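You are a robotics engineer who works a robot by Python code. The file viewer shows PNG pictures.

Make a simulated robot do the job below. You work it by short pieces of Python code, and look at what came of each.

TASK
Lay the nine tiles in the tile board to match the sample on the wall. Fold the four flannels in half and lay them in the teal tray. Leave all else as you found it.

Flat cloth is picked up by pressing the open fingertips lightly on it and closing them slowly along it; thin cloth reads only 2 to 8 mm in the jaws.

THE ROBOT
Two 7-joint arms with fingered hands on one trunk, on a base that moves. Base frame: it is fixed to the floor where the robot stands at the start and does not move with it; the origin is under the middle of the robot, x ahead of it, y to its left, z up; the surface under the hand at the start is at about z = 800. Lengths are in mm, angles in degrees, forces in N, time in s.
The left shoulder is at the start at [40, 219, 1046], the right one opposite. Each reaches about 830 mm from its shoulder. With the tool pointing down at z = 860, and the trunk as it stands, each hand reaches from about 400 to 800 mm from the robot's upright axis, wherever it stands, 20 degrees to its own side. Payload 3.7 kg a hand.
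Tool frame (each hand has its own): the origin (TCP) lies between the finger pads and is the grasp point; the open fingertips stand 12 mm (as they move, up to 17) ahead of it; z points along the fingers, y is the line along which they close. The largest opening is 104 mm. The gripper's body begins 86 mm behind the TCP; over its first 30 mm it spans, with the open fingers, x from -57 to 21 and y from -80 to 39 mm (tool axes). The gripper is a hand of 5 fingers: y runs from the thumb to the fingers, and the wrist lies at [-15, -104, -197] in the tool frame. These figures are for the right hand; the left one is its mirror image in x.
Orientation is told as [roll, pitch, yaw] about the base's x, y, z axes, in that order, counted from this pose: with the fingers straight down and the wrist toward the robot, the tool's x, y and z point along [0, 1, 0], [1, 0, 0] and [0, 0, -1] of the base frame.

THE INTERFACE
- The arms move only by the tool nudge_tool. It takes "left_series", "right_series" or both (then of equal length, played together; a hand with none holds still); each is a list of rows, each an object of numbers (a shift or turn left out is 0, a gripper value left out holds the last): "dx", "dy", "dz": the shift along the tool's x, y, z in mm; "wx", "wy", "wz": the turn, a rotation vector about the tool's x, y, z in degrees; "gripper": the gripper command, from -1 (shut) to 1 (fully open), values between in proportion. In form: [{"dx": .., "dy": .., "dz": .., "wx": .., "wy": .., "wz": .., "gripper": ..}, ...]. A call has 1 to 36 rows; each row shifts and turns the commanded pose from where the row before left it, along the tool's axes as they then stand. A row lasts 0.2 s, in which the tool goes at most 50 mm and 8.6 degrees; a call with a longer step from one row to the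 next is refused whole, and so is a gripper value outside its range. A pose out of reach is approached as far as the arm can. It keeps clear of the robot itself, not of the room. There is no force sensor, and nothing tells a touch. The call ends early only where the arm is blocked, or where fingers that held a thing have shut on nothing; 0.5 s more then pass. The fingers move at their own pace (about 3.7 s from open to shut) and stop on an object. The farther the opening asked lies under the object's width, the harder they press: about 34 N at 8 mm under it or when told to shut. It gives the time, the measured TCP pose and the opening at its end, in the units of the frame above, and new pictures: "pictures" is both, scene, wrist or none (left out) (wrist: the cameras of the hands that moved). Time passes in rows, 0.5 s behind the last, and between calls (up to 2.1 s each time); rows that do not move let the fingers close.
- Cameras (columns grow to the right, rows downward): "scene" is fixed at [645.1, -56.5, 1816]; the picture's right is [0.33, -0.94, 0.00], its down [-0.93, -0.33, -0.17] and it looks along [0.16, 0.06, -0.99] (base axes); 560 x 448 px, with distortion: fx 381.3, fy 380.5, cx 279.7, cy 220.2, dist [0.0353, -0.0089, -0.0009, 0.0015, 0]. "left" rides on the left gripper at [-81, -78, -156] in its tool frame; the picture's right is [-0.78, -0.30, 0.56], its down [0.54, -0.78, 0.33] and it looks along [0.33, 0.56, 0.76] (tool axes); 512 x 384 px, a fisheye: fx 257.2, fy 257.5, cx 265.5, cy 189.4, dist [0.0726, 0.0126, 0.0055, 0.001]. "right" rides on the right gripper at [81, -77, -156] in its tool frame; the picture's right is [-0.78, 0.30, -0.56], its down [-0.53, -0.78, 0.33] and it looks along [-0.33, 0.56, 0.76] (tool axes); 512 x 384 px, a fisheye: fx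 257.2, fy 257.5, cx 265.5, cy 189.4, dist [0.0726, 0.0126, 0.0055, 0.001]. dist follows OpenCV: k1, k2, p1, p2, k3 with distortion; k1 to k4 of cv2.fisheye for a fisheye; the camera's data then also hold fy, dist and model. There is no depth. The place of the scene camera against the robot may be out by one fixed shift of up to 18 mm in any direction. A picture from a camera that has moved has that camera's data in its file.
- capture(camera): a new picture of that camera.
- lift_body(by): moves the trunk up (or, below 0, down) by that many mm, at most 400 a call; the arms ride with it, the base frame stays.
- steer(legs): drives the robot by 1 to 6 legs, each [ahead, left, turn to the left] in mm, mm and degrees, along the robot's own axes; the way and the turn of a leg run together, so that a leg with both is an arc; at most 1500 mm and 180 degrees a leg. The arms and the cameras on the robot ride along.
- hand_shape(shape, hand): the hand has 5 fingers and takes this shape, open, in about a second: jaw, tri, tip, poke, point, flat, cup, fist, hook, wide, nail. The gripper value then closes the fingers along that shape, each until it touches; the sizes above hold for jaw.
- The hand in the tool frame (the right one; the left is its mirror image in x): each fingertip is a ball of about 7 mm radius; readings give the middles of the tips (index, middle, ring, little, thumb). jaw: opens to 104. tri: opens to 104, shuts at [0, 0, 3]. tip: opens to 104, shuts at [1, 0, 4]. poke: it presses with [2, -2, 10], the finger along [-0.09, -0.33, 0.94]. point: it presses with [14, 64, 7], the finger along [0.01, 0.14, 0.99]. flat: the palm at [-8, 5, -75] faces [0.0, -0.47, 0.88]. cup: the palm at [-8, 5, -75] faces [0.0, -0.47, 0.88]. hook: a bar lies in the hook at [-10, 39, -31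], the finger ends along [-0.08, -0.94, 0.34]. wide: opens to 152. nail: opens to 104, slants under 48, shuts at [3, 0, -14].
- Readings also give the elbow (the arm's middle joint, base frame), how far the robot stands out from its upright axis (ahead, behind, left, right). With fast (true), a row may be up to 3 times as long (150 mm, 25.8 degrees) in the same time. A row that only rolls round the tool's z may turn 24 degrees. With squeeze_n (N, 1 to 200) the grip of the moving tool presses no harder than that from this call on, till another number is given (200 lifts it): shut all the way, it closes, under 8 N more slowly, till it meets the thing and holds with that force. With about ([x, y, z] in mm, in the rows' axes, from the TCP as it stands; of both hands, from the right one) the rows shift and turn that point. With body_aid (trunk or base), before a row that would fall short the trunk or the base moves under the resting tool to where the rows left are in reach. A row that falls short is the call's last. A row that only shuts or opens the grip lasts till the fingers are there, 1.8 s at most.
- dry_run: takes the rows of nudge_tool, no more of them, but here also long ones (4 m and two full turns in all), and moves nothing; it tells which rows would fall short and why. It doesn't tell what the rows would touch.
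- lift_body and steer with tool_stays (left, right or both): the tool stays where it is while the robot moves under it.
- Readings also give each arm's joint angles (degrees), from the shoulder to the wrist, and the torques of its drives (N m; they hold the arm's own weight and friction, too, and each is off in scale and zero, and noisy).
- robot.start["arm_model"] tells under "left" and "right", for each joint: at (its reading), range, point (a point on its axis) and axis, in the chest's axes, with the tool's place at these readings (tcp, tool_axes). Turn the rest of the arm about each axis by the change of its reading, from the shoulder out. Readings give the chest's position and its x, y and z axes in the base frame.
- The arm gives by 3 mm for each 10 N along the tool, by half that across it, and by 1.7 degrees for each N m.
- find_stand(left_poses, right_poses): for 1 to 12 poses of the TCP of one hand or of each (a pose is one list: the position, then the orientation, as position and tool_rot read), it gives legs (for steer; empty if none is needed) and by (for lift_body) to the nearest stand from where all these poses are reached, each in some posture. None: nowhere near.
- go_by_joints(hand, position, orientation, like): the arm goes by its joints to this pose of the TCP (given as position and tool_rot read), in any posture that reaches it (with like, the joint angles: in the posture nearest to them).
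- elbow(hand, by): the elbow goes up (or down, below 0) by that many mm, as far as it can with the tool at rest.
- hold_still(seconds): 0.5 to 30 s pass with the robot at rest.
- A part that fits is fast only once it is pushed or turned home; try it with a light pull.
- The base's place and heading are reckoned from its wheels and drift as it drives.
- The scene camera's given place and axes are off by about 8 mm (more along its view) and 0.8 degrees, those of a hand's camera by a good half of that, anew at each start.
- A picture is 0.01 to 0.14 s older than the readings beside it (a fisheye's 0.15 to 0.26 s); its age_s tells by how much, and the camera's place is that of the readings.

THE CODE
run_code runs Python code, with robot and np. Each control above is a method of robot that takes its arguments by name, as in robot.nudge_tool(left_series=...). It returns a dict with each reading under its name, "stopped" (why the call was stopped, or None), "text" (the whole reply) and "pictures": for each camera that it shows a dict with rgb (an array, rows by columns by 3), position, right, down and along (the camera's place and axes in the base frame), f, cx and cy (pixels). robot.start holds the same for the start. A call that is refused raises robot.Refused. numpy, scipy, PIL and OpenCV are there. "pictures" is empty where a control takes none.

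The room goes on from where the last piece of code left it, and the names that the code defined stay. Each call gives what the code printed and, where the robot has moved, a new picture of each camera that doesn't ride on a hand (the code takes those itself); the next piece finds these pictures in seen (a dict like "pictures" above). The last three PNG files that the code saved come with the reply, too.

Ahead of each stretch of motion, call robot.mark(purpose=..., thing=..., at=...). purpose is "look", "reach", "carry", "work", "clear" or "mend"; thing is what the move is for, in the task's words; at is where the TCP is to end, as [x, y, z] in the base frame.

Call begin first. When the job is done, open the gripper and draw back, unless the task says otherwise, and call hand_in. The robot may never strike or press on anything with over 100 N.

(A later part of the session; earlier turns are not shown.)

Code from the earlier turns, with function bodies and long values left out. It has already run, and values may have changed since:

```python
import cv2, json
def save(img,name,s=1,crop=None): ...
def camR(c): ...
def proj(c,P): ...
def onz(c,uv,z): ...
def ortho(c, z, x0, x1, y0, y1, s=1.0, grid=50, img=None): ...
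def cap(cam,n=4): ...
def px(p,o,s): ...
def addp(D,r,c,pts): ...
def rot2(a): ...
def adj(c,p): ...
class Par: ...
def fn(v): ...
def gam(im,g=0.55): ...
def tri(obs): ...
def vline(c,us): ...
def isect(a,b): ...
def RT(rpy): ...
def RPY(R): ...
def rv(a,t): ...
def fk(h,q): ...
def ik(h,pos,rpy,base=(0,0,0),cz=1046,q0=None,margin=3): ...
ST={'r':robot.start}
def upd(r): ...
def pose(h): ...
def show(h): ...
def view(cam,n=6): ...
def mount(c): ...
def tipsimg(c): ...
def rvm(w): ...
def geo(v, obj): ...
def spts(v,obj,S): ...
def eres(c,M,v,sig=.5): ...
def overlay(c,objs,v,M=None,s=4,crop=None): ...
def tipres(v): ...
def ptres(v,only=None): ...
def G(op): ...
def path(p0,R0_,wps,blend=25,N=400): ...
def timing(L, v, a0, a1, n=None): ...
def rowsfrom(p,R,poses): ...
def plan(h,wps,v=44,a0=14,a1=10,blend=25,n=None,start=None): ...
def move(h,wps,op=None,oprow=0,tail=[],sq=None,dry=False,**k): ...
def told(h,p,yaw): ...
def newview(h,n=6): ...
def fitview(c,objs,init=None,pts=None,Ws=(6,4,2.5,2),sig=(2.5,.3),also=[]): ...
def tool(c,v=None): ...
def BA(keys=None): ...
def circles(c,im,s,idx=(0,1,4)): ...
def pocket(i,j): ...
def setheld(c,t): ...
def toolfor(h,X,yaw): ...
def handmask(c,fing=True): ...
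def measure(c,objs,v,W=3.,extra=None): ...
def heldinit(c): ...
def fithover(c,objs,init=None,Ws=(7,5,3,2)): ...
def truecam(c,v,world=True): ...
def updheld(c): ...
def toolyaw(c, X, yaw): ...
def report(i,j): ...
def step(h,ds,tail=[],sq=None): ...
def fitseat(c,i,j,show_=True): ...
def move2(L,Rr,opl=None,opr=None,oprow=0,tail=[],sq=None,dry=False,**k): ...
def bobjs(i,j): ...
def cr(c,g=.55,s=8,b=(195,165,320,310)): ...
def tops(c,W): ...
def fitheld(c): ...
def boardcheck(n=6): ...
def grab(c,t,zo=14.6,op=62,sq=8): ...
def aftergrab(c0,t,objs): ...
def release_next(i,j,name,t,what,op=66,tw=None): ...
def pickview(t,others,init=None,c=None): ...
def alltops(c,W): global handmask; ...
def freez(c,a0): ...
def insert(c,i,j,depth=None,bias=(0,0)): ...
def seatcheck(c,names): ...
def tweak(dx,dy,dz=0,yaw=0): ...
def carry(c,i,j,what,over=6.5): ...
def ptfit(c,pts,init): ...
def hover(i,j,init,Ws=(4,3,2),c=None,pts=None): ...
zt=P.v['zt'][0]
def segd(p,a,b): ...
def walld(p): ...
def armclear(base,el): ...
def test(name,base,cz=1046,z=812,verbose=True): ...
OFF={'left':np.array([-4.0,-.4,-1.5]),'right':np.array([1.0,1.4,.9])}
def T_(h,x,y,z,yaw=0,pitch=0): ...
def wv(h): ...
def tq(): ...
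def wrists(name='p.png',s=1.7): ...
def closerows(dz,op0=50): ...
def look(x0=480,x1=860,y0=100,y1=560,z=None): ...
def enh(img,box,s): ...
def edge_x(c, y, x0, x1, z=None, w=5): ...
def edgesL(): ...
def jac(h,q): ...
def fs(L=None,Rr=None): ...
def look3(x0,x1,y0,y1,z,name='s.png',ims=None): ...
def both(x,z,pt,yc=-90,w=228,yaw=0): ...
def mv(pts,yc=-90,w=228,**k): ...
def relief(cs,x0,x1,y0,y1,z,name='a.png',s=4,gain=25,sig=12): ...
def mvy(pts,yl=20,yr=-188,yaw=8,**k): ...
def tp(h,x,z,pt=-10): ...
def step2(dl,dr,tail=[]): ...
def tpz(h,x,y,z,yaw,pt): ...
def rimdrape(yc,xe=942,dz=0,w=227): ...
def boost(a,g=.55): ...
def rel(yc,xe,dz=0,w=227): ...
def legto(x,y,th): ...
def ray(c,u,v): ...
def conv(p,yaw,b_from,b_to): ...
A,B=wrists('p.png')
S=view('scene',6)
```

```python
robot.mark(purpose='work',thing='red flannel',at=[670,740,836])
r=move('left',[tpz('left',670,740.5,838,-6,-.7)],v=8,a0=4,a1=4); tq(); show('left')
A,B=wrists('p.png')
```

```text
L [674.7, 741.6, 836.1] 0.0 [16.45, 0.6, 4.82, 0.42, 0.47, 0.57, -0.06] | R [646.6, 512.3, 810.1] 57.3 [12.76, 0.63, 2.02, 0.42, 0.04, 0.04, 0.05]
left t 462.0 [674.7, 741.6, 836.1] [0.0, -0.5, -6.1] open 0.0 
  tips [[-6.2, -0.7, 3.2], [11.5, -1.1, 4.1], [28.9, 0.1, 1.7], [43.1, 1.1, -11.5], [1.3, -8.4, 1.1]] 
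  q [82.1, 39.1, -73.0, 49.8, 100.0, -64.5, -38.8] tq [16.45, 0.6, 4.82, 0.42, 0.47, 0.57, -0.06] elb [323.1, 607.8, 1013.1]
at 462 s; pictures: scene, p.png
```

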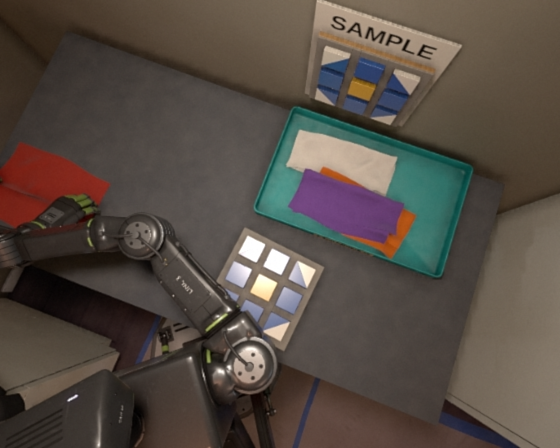

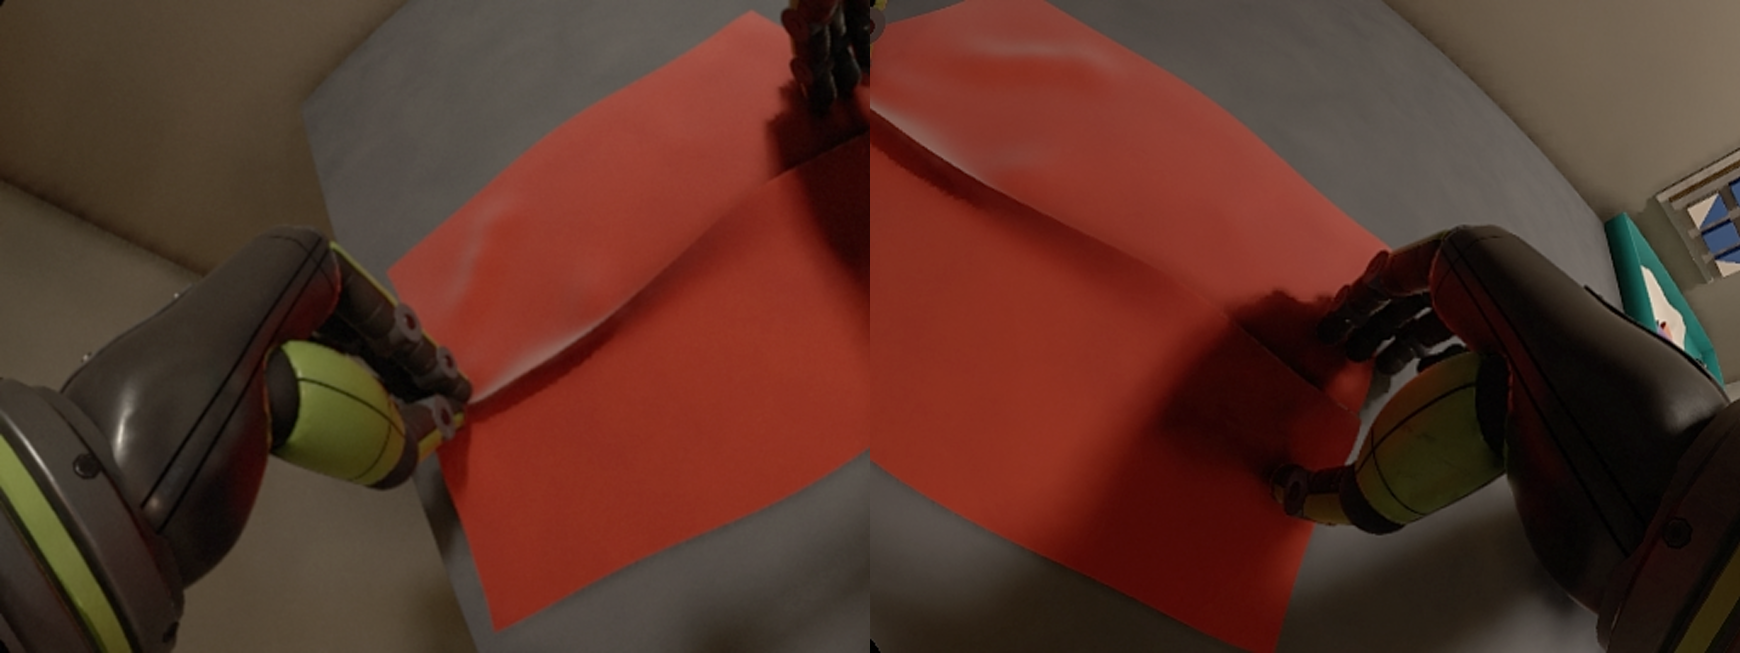

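```python
robot.mark(purpose='work',thing='red flannel',at=[668,733,876])
r=move('left',[tpz('left',668,732,877,-6,-.7)],v=10,a0=5,a1=4); tq(); show('left')
A,B=wrists('p.png'); S=view('scene',6)
save(np.concatenate([cv2.resize(boost(A['rgb'][120:350,170:400],.6),(800,800),interpolation=cv2.INTER_CUBIC),cv2.resize(boost(B['rgb'][120:350,140:370],.5),(800,800),interpolation=cv2.INTER_CUBIC)],1),'z.png')
look3(500,820,450,810,zt+2,ims=(A,B,S))
```

```text
L [671.1, 732.1, 876.9] 0.0 [16.47, 0.42, 4.91, -0.08, 0.54, 0.52, -0.04] | R [646.2, 512.3, 809.8] 56.1 [12.8, 0.85, 2.0, 0.26, -0.11, 0.1, 0.05]
left t 463.7 [671.1, 732.1, 876.9] [0.0, -0.6, -6.0] open 0.0 
  tips [[-6.2, -0.7, 3.2], [11.5, -1.1, 4.1], [28.9, 0.1, 1.7], [43.1, 1.1, -11.5], [1.3, -8.4, 1.1]] 
  q [85.5, 40.8, -72.3, 54.3, 98.7, -68.0, -34.1] tq [16.47, 0.42, 4.91, -0.08, 0.54, 0.52, -0.04] elb [315.0, 612.0, 1029.0]
at 464 s; pictures: scene, p.png, z.png, s.png
```

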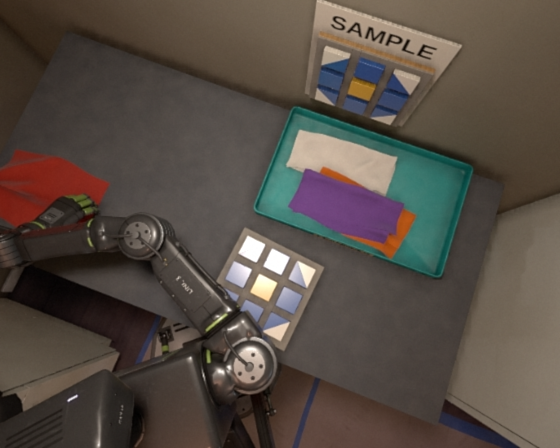

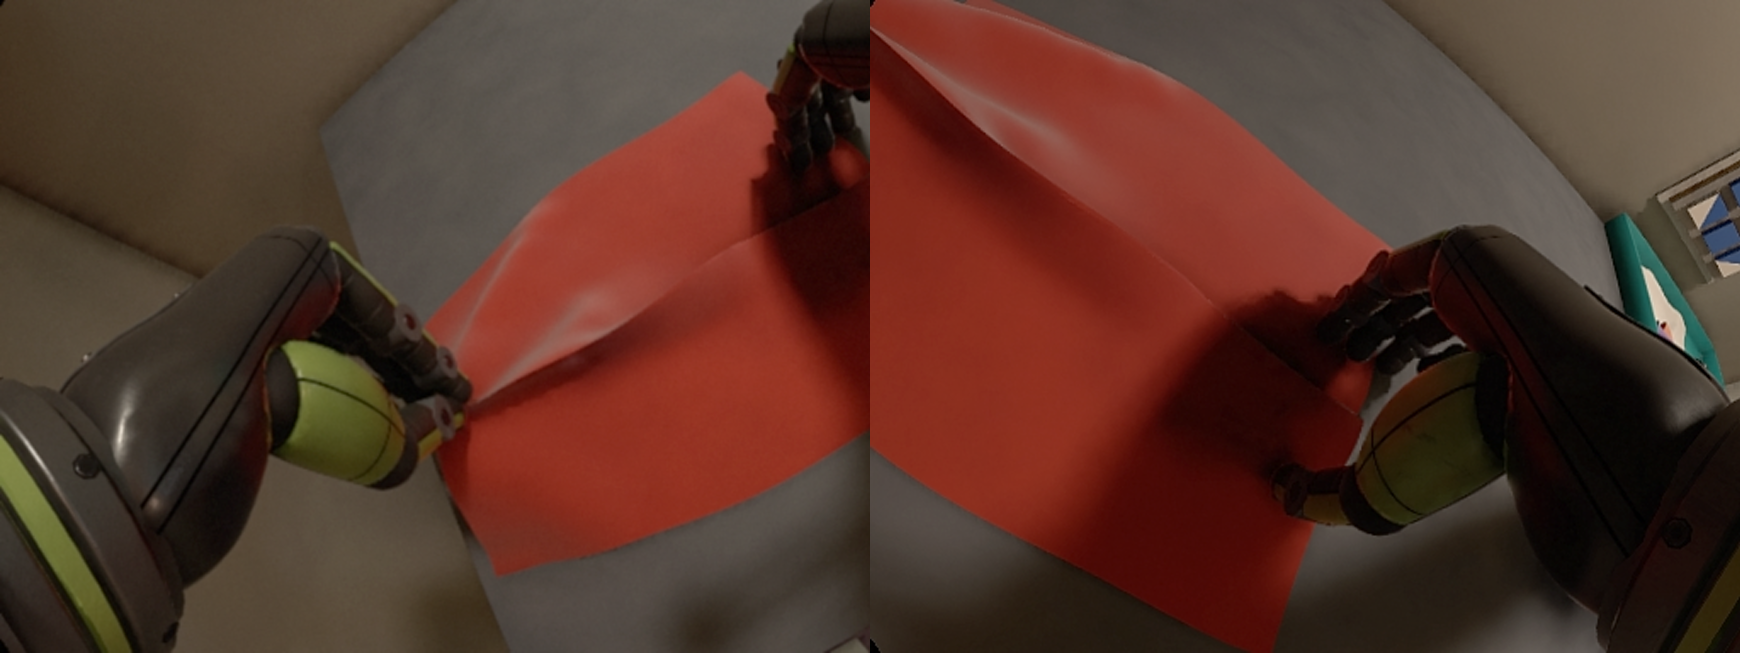

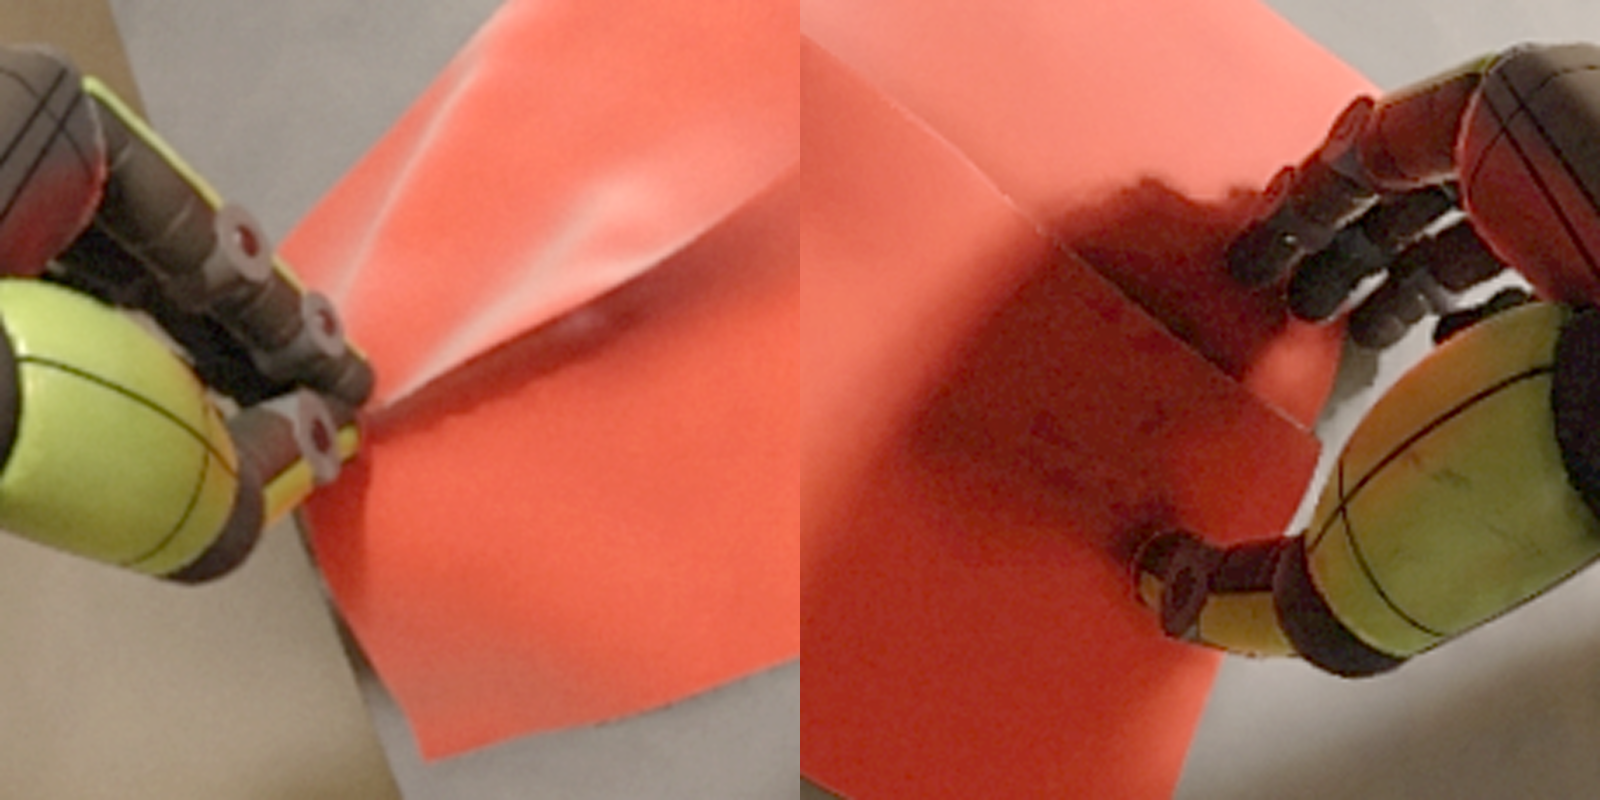

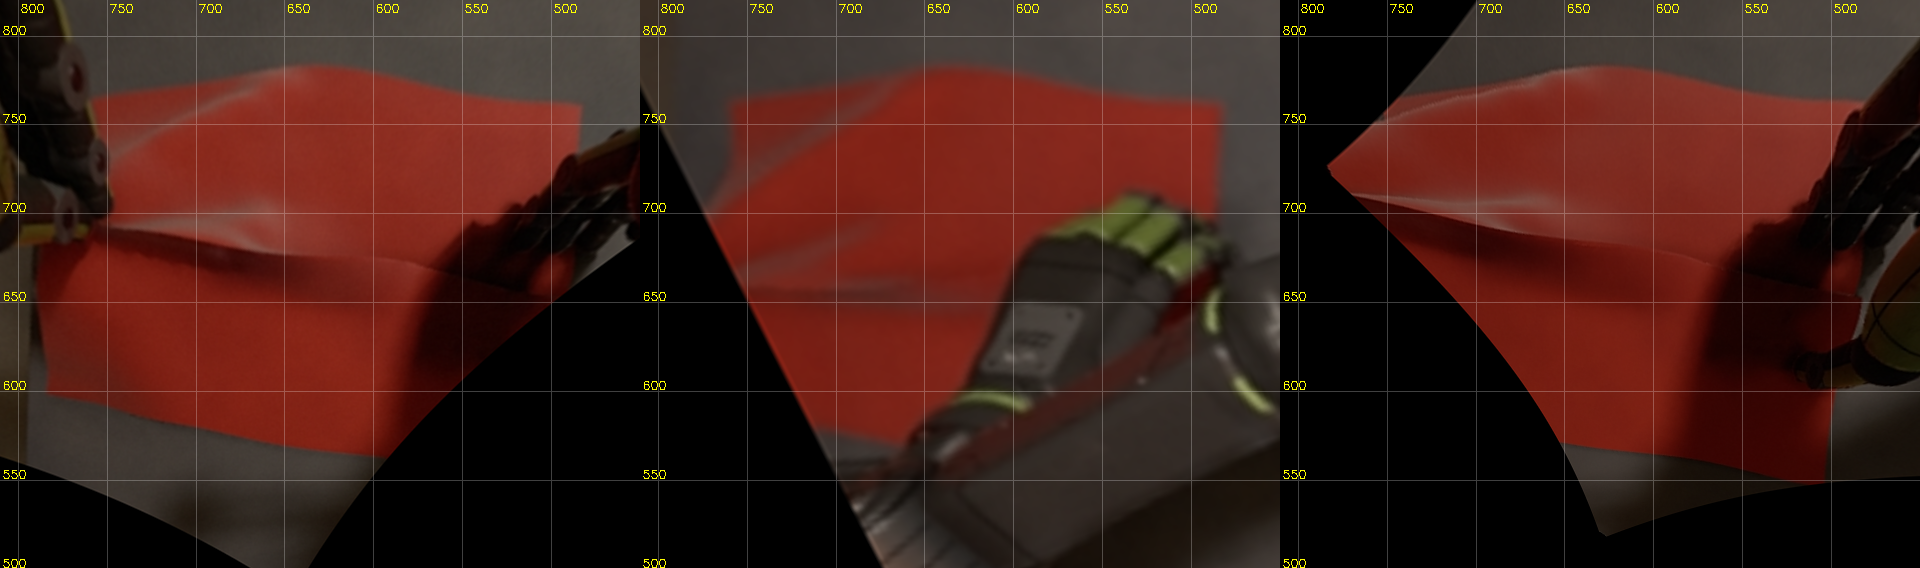

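```python
robot.mark(purpose='work',thing='red flannel',at=[648,513,809])
r=upd(robot.nudge_tool(right_series=[{'dz':-1.1,'dy':1.0},{'gripper':-1},{},{}],squeeze_n=7)); tq(); show('right')
A,B=wrists('p.png')
save(cv2.resize(boost(B['rgb'][120:350,140:370],.5),(800,800),interpolation=cv2.INTER_CUBIC),'z.png')
```

```text
L [671.2, 732.1, 876.8] 0.0 [16.27, 1.02, 4.74, 1.49, 0.51, 0.6, 0.03] | R [645.6, 513.4, 809.0] 2.3 [14.19, 2.09, 1.63, -0.68, -0.66, 0.72, 0.07]
right t 467.0 [645.6, 513.4, 809.0] [0.3, -0.5, -5.9] open 2.3 
  tips [[4.9, -4.3, 2.2], [-11.0, -0.1, 1.0], [-27.6, -1.5, -0.7], [-42.4, 2.5, -12.9], [0.7, -19.2, 1.9]] 
  q [88.9, -19.9, -96.2, 59.8, -119.8, 104.5, -59.1] tq [14.19, 2.09, 1.63, -0.68, -0.66, 0.72, 0.07] elb [654.8, 237.1, 1035.1]
at 467 s; pictures: scene, p.png, z.png
```

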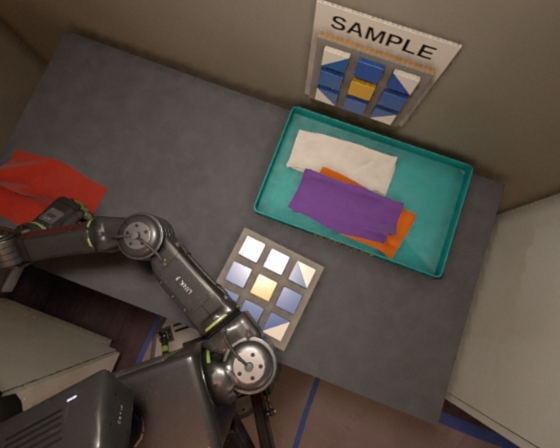

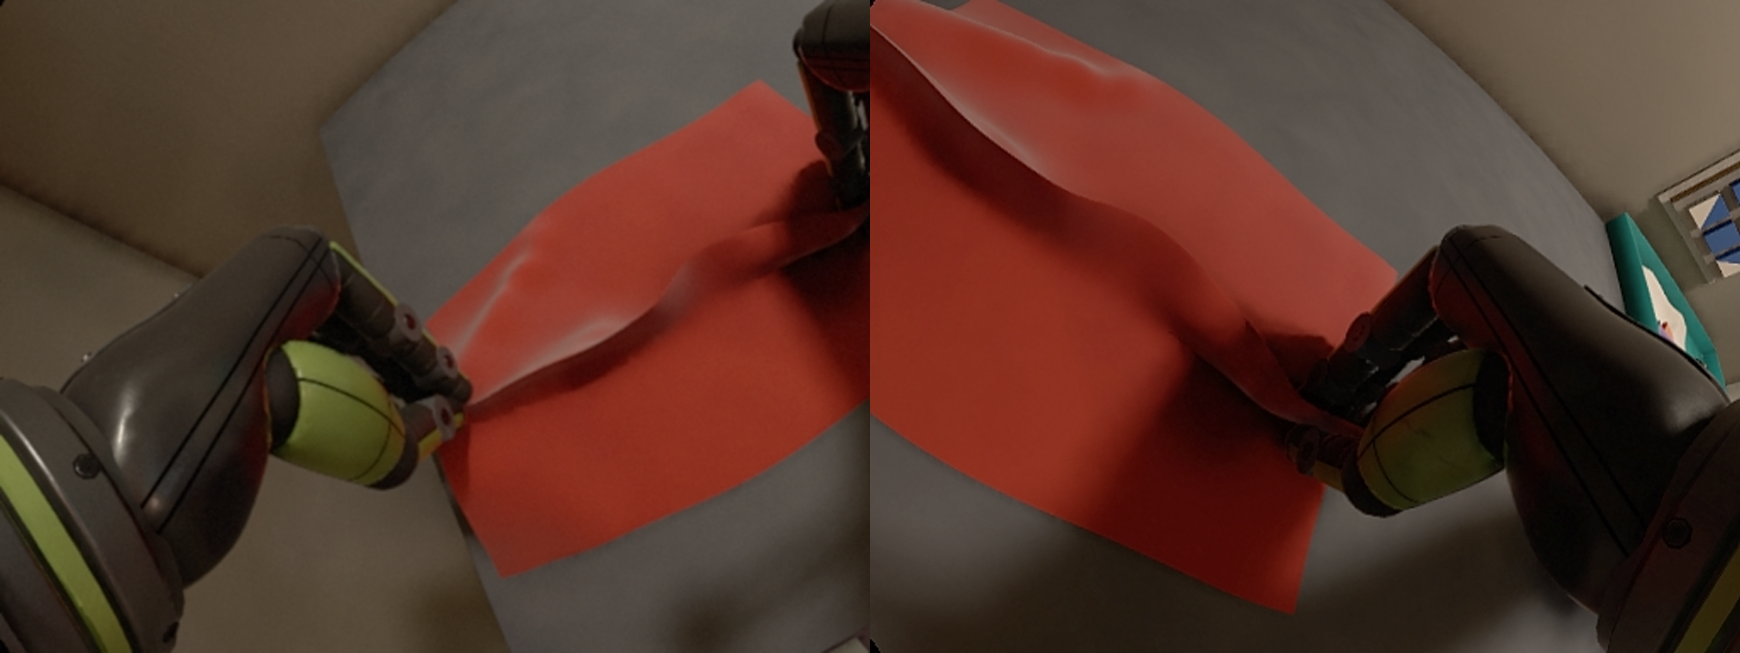

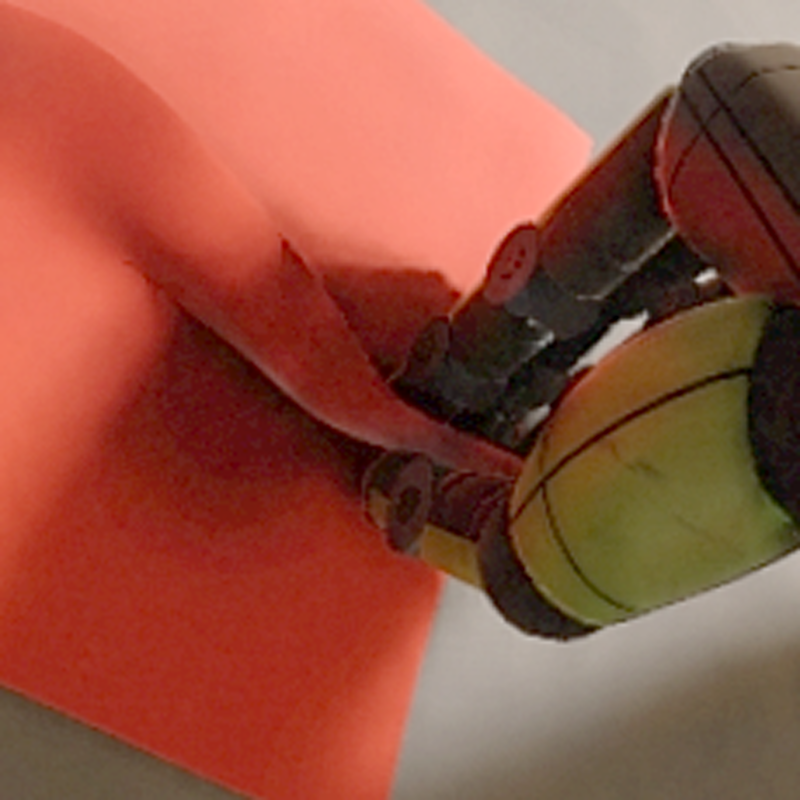

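```python
A,B=wrists('p.png'); S=view('scene',6)
look3(500,820,450,810,zt+2,ims=(A,B,S))
p,R=pose('right'); print([(p+OFF['right']+R@np.array(t)).round(1) for t in ST['r']['right_fingertips']])
p,R=pose('left'); print([(p+OFF['left']+R@np.array(t)).round(1) for t in ST['r']['left_fingertips']])
```

```text
[array([642.8, 520.1, 807.7]), array([645.4, 503.9, 808.8]), array([642.3, 487.5, 810.4]), array([644.6, 472.3, 822.6]), array([627.6, 517.5, 807.8])]
[array([665.9, 725.6, 872.1]), array([667.4, 743.2, 871.2]), array([670.3, 760.4, 873.6]), array([672.7, 774.5, 886.8]), array([659. , 733.9, 874.1])]
at 467 s; pictures: p.png, s.png
```

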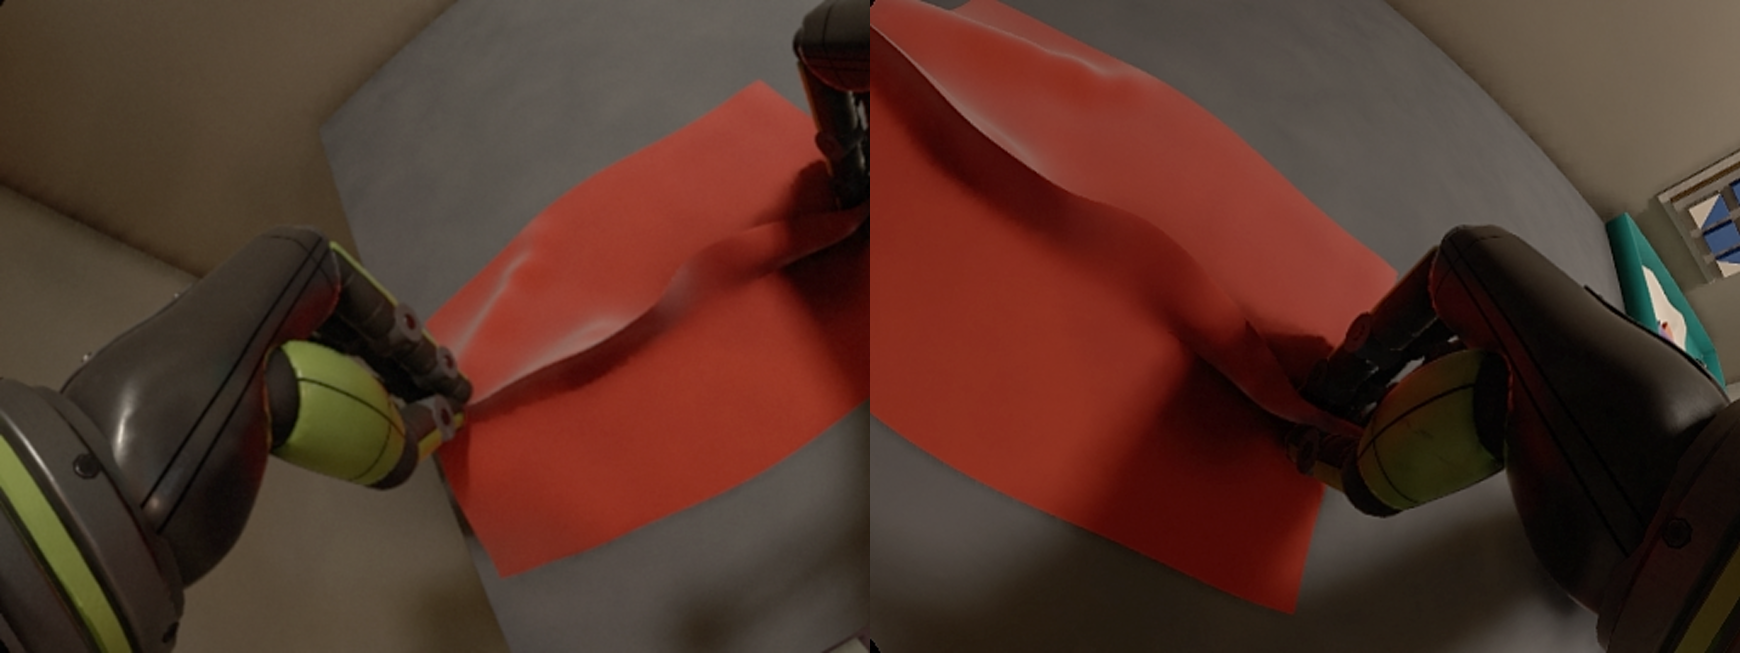

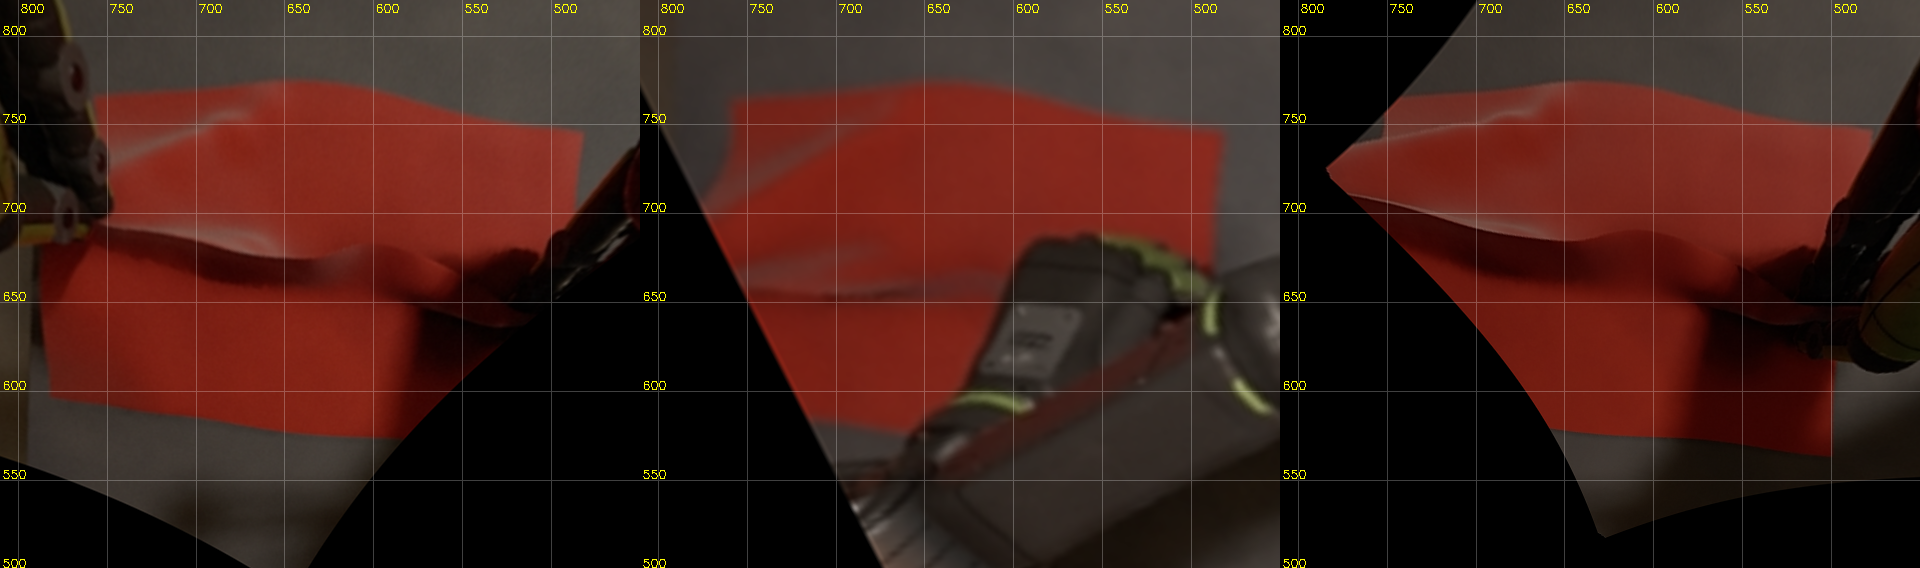

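```python
robot.mark(purpose='mend',thing='red flannel',at=[656,513,809])
rows=[{'dz':-4.5},{'gripper':G(43),'dy':2},{'dy':2},{'dy':2},{'dy':2},{'dy':1.5},{},{},{'dz':3},{'dz':1.7}]
r=upd(robot.nudge_tool(right_series=rows)); tq(); show('right')
A,B=wrists('p.png')
save(cv2.resize(boost(B['rgb'][120:350,140:370],.5),(800,800),interpolation=cv2.INTER_CUBIC),'z.png')
```

```text
L [671.1, 732.2, 876.8] 0.0 [15.94, -0.3, 4.78, -0.11, 0.5, 0.6, -0.04] | R [656.5, 511.6, 810.1] 40.7 [13.5, 1.0, 2.38, 0.1, -0.05, 0.41, -0.02]
right t 469.5 [656.5, 511.6, 810.1] [0.3, -0.7, -6.0] open 40.7 
  tips [[5.4, 29.5, 3.3], [-10.5, 27.7, 3.8], [-28.1, 28.3, -0.5], [-41.2, 30.7, -11.8], [1.1, -30.3, 3.5]] 
  q [89.2, -18.7, -96.5, 60.1, -119.9, 104.0, -59.7] tq [13.5, 1.0, 2.38, 0.1, -0.05, 0.41, -0.02] elb [661.1, 233.8, 1036.1]
at 470 s; pictures: scene, p.png, z.png
```

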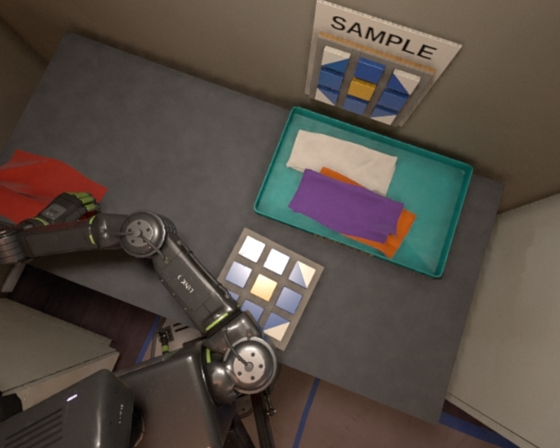

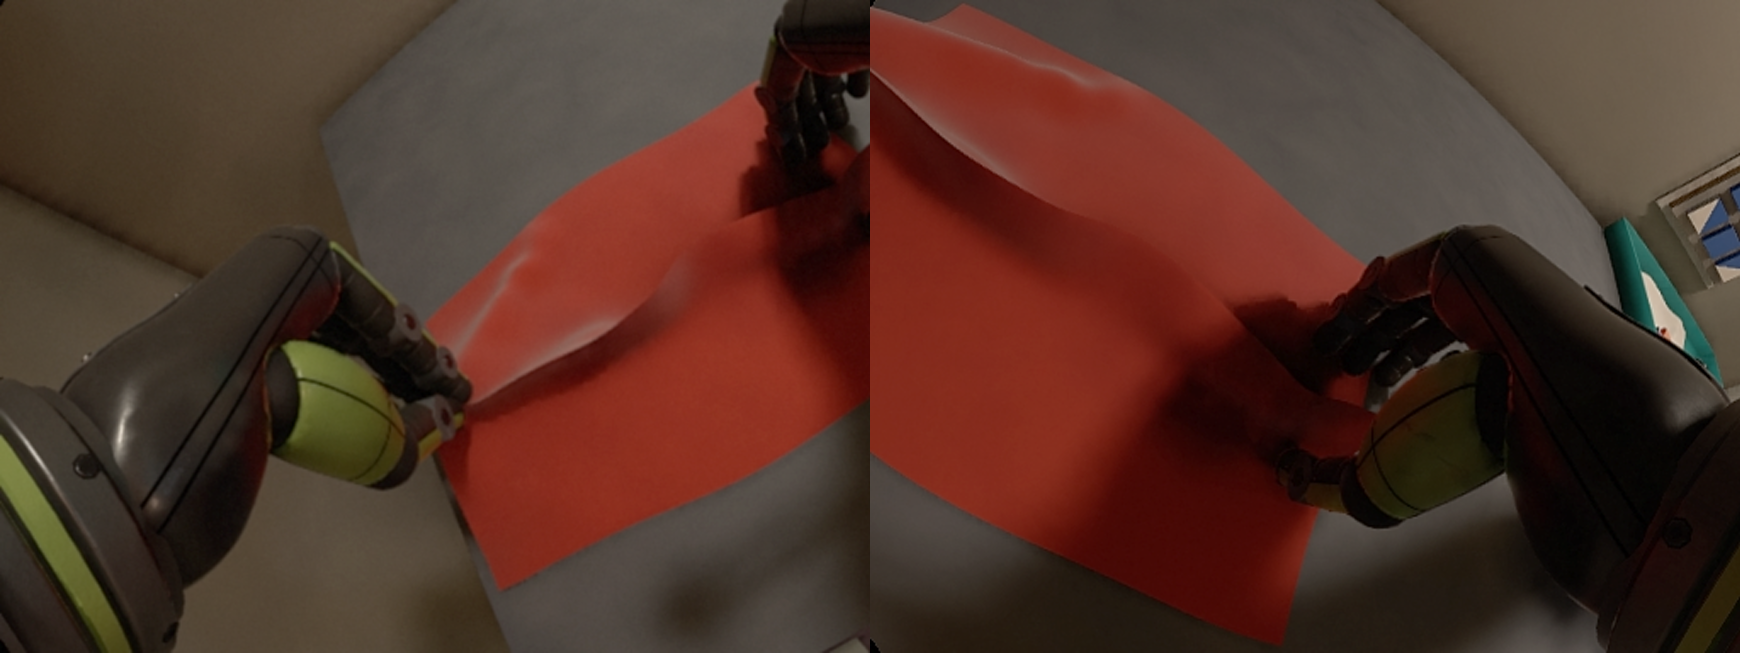

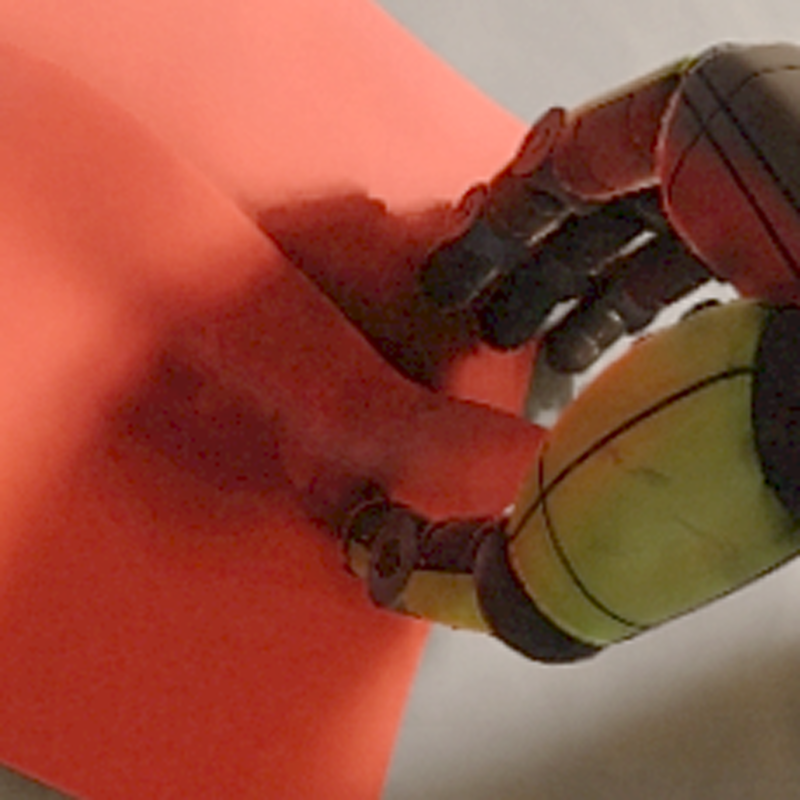

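```python
r=upd(robot.nudge_tool(right_series=[{'wx':1.1,'dz':0.2},{'gripper':-1},{},{}],squeeze_n=7)); tq(); show('right')
A,B=wrists('p.png'); S=view('scene',6)
save(cv2.resize(boost(B['rgb'][120:350,140:370],.5),(800,800),interpolation=cv2.INTER_CUBIC),'z.png')
look3(500,820,450,810,zt+2,ims=(A,B,S))
p,R=pose('right'); print([(p+OFF['right']+R@np.array(t)).round(1) for t in ST['r']['right_fingertips']])
```

```text
L [671.4, 732.2, 876.6] 0.0 [16.51, 1.31, 5.15, 1.25, 0.43, 0.61, -0.03] | R [657.5, 511.8, 809.2] 14.0 [13.97, 0.41, 2.7, 0.53, -0.03, 0.43, 0.11]
right t 471.8 [657.5, 511.8, 809.2] [0.3, 0.3, -6.0] open 14.0 
  tips [[6.5, 2.4, 3.3], [-10.6, 24.2, 3.2], [-28.3, 9.1, -0.1], [-41.6, 10.1, -11.6], [-0.5, -11.3, 3.0]] 
  q [89.1, -18.3, -96.0, 60.1, -119.5, 103.6, -60.1] tq [13.97, 0.41, 2.7, 0.53, -0.03, 0.43, 0.11] elb [663.0, 233.0, 1036.1]
[array([661.6, 519.4, 806.8]), array([681.4, 500.1, 806.7]), array([664.6, 484.1, 810. ]), array([664.2, 470.7, 821.4]), array([647.2, 513.9, 807.2])]
at 472 s; pictures: scene, p.png, z.png, s.png
```

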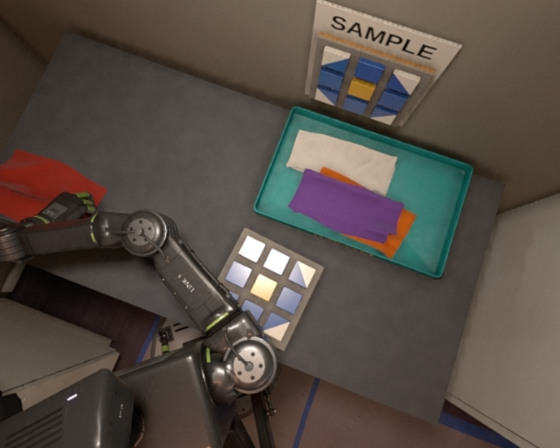

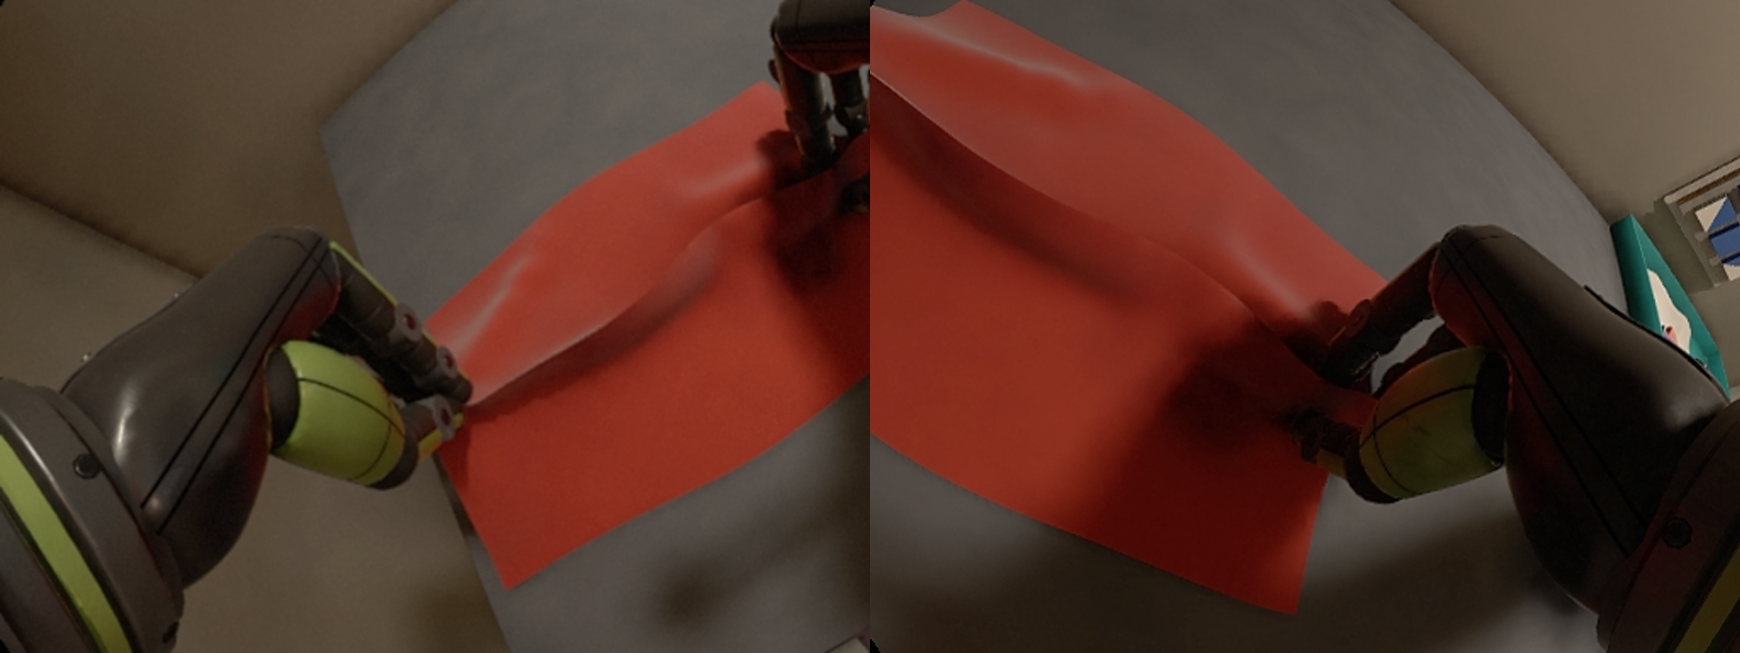

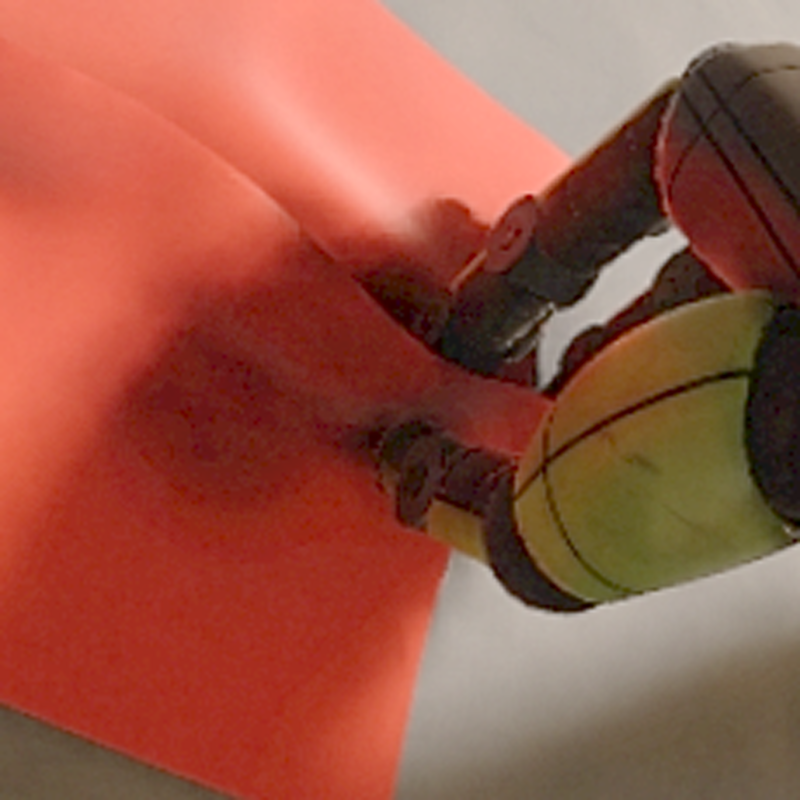

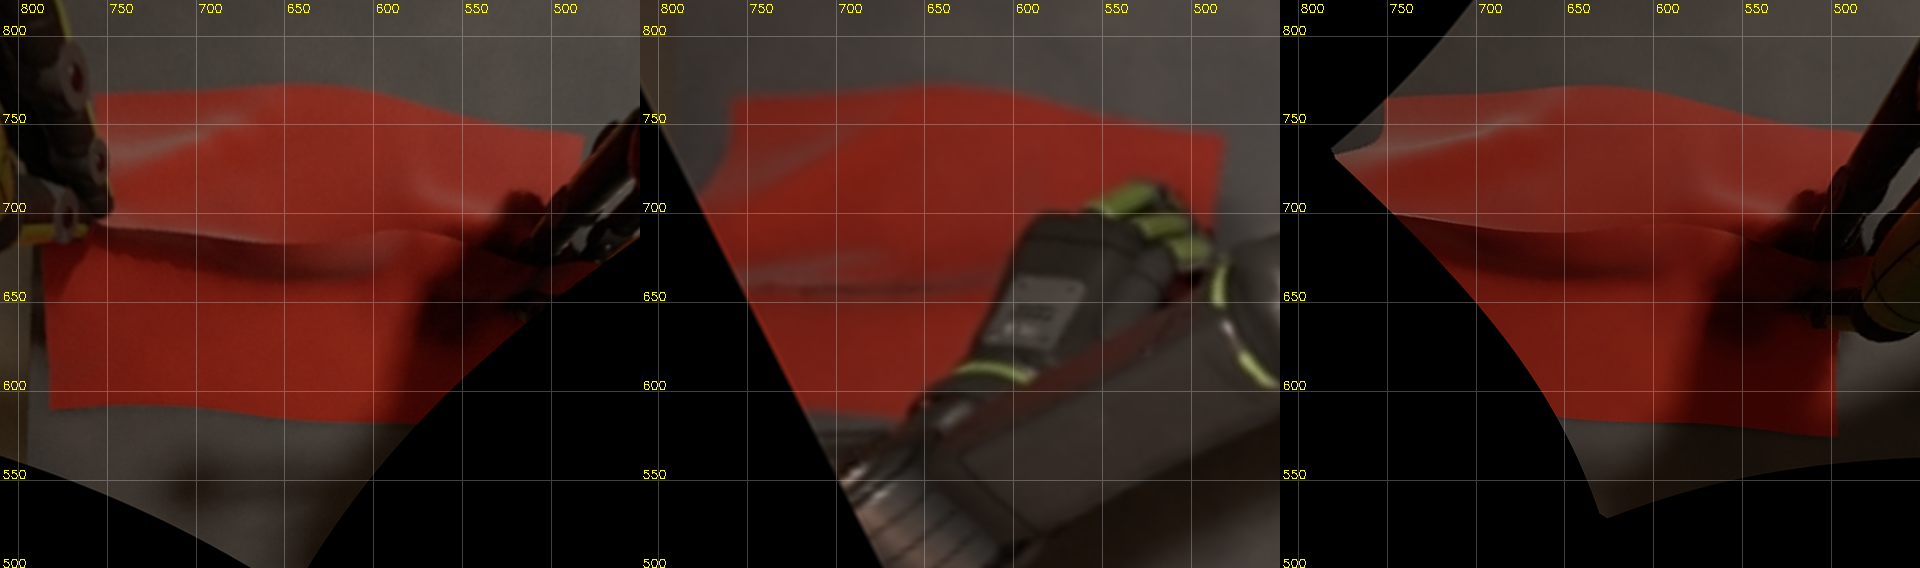

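```python
r=upd(robot.nudge_tool(right_series=[{'dz':-0.6,'gripper':-1},{},{},{}],squeeze_n=200)); tq(); show('right')
A,B=wrists('a.png')
robot.mark(purpose='carry',thing='red flannel',at=[660,510,875])
r=move2([tpz('left',669,734,884,-4,-1)],[tpz('right',660,510,876,-4,-1)],v=14,a0=5,a1=5); tq(); show('right')
A,B=wrists('p.png'); S=view('scene',6)
look3(500,820,450,810,zt+2,ims=(A,B,S))
```

```text
L [671.4, 732.3, 876.6] 0.0 [15.92, 1.42, 4.62, 0.89, 0.42, 0.65, 0.02] | R [656.4, 512.4, 809.5] 5.1 [14.34, 0.91, 2.14, -0.48, -0.12, 0.7, -0.02]
right t 473.1 [656.4, 512.4, 809.5] [0.3, 0.4, -5.9] open 5.1 
  tips [[6.5, 1.7, 3.6], [-10.7, 15.9, 2.7], [-27.8, 4.9, 1.4], [-43.5, 7.6, -11.9], [-4.4, -2.5, -1.0]] 
  q [89.1, -18.3, -95.9, 60.0, -119.5, 103.5, -60.1] tq [14.34, 0.91, 2.14, -0.48, -0.12, 0.7, -0.02] elb [662.0, 233.0, 1035.9]
L [673.9, 733.3, 884.2] 0.0 [16.33, 1.28, 4.8, 0.04, -0.04, 0.91, -0.13] | R [659.5, 508.8, 874.7] 2.1 [15.64, 2.17, 3.22, 0.1, -0.29, 1.0, 0.04]
right t 475.3 [659.5, 508.8, 874.7] [-0.5, -0.9, -4.1] open 2.1 
  tips [[5.2, -1.8, 3.2], [-9.9, 17.7, 2.7], [-27.8, 2.9, -0.6], [-44.0, 5.4, -12.1], [-7.4, 2.2, -2.0]] 
  q [96.4, -17.5, -92.5, 61.9, -116.0, 107.8, -64.2] tq [15.64, 2.17, 3.22, 0.1, -0.29, 1.0, 0.04] elb [664.9, 229.0, 1074.9]
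at 476 s; pictures: scene, a.png, p.png, s.png
```

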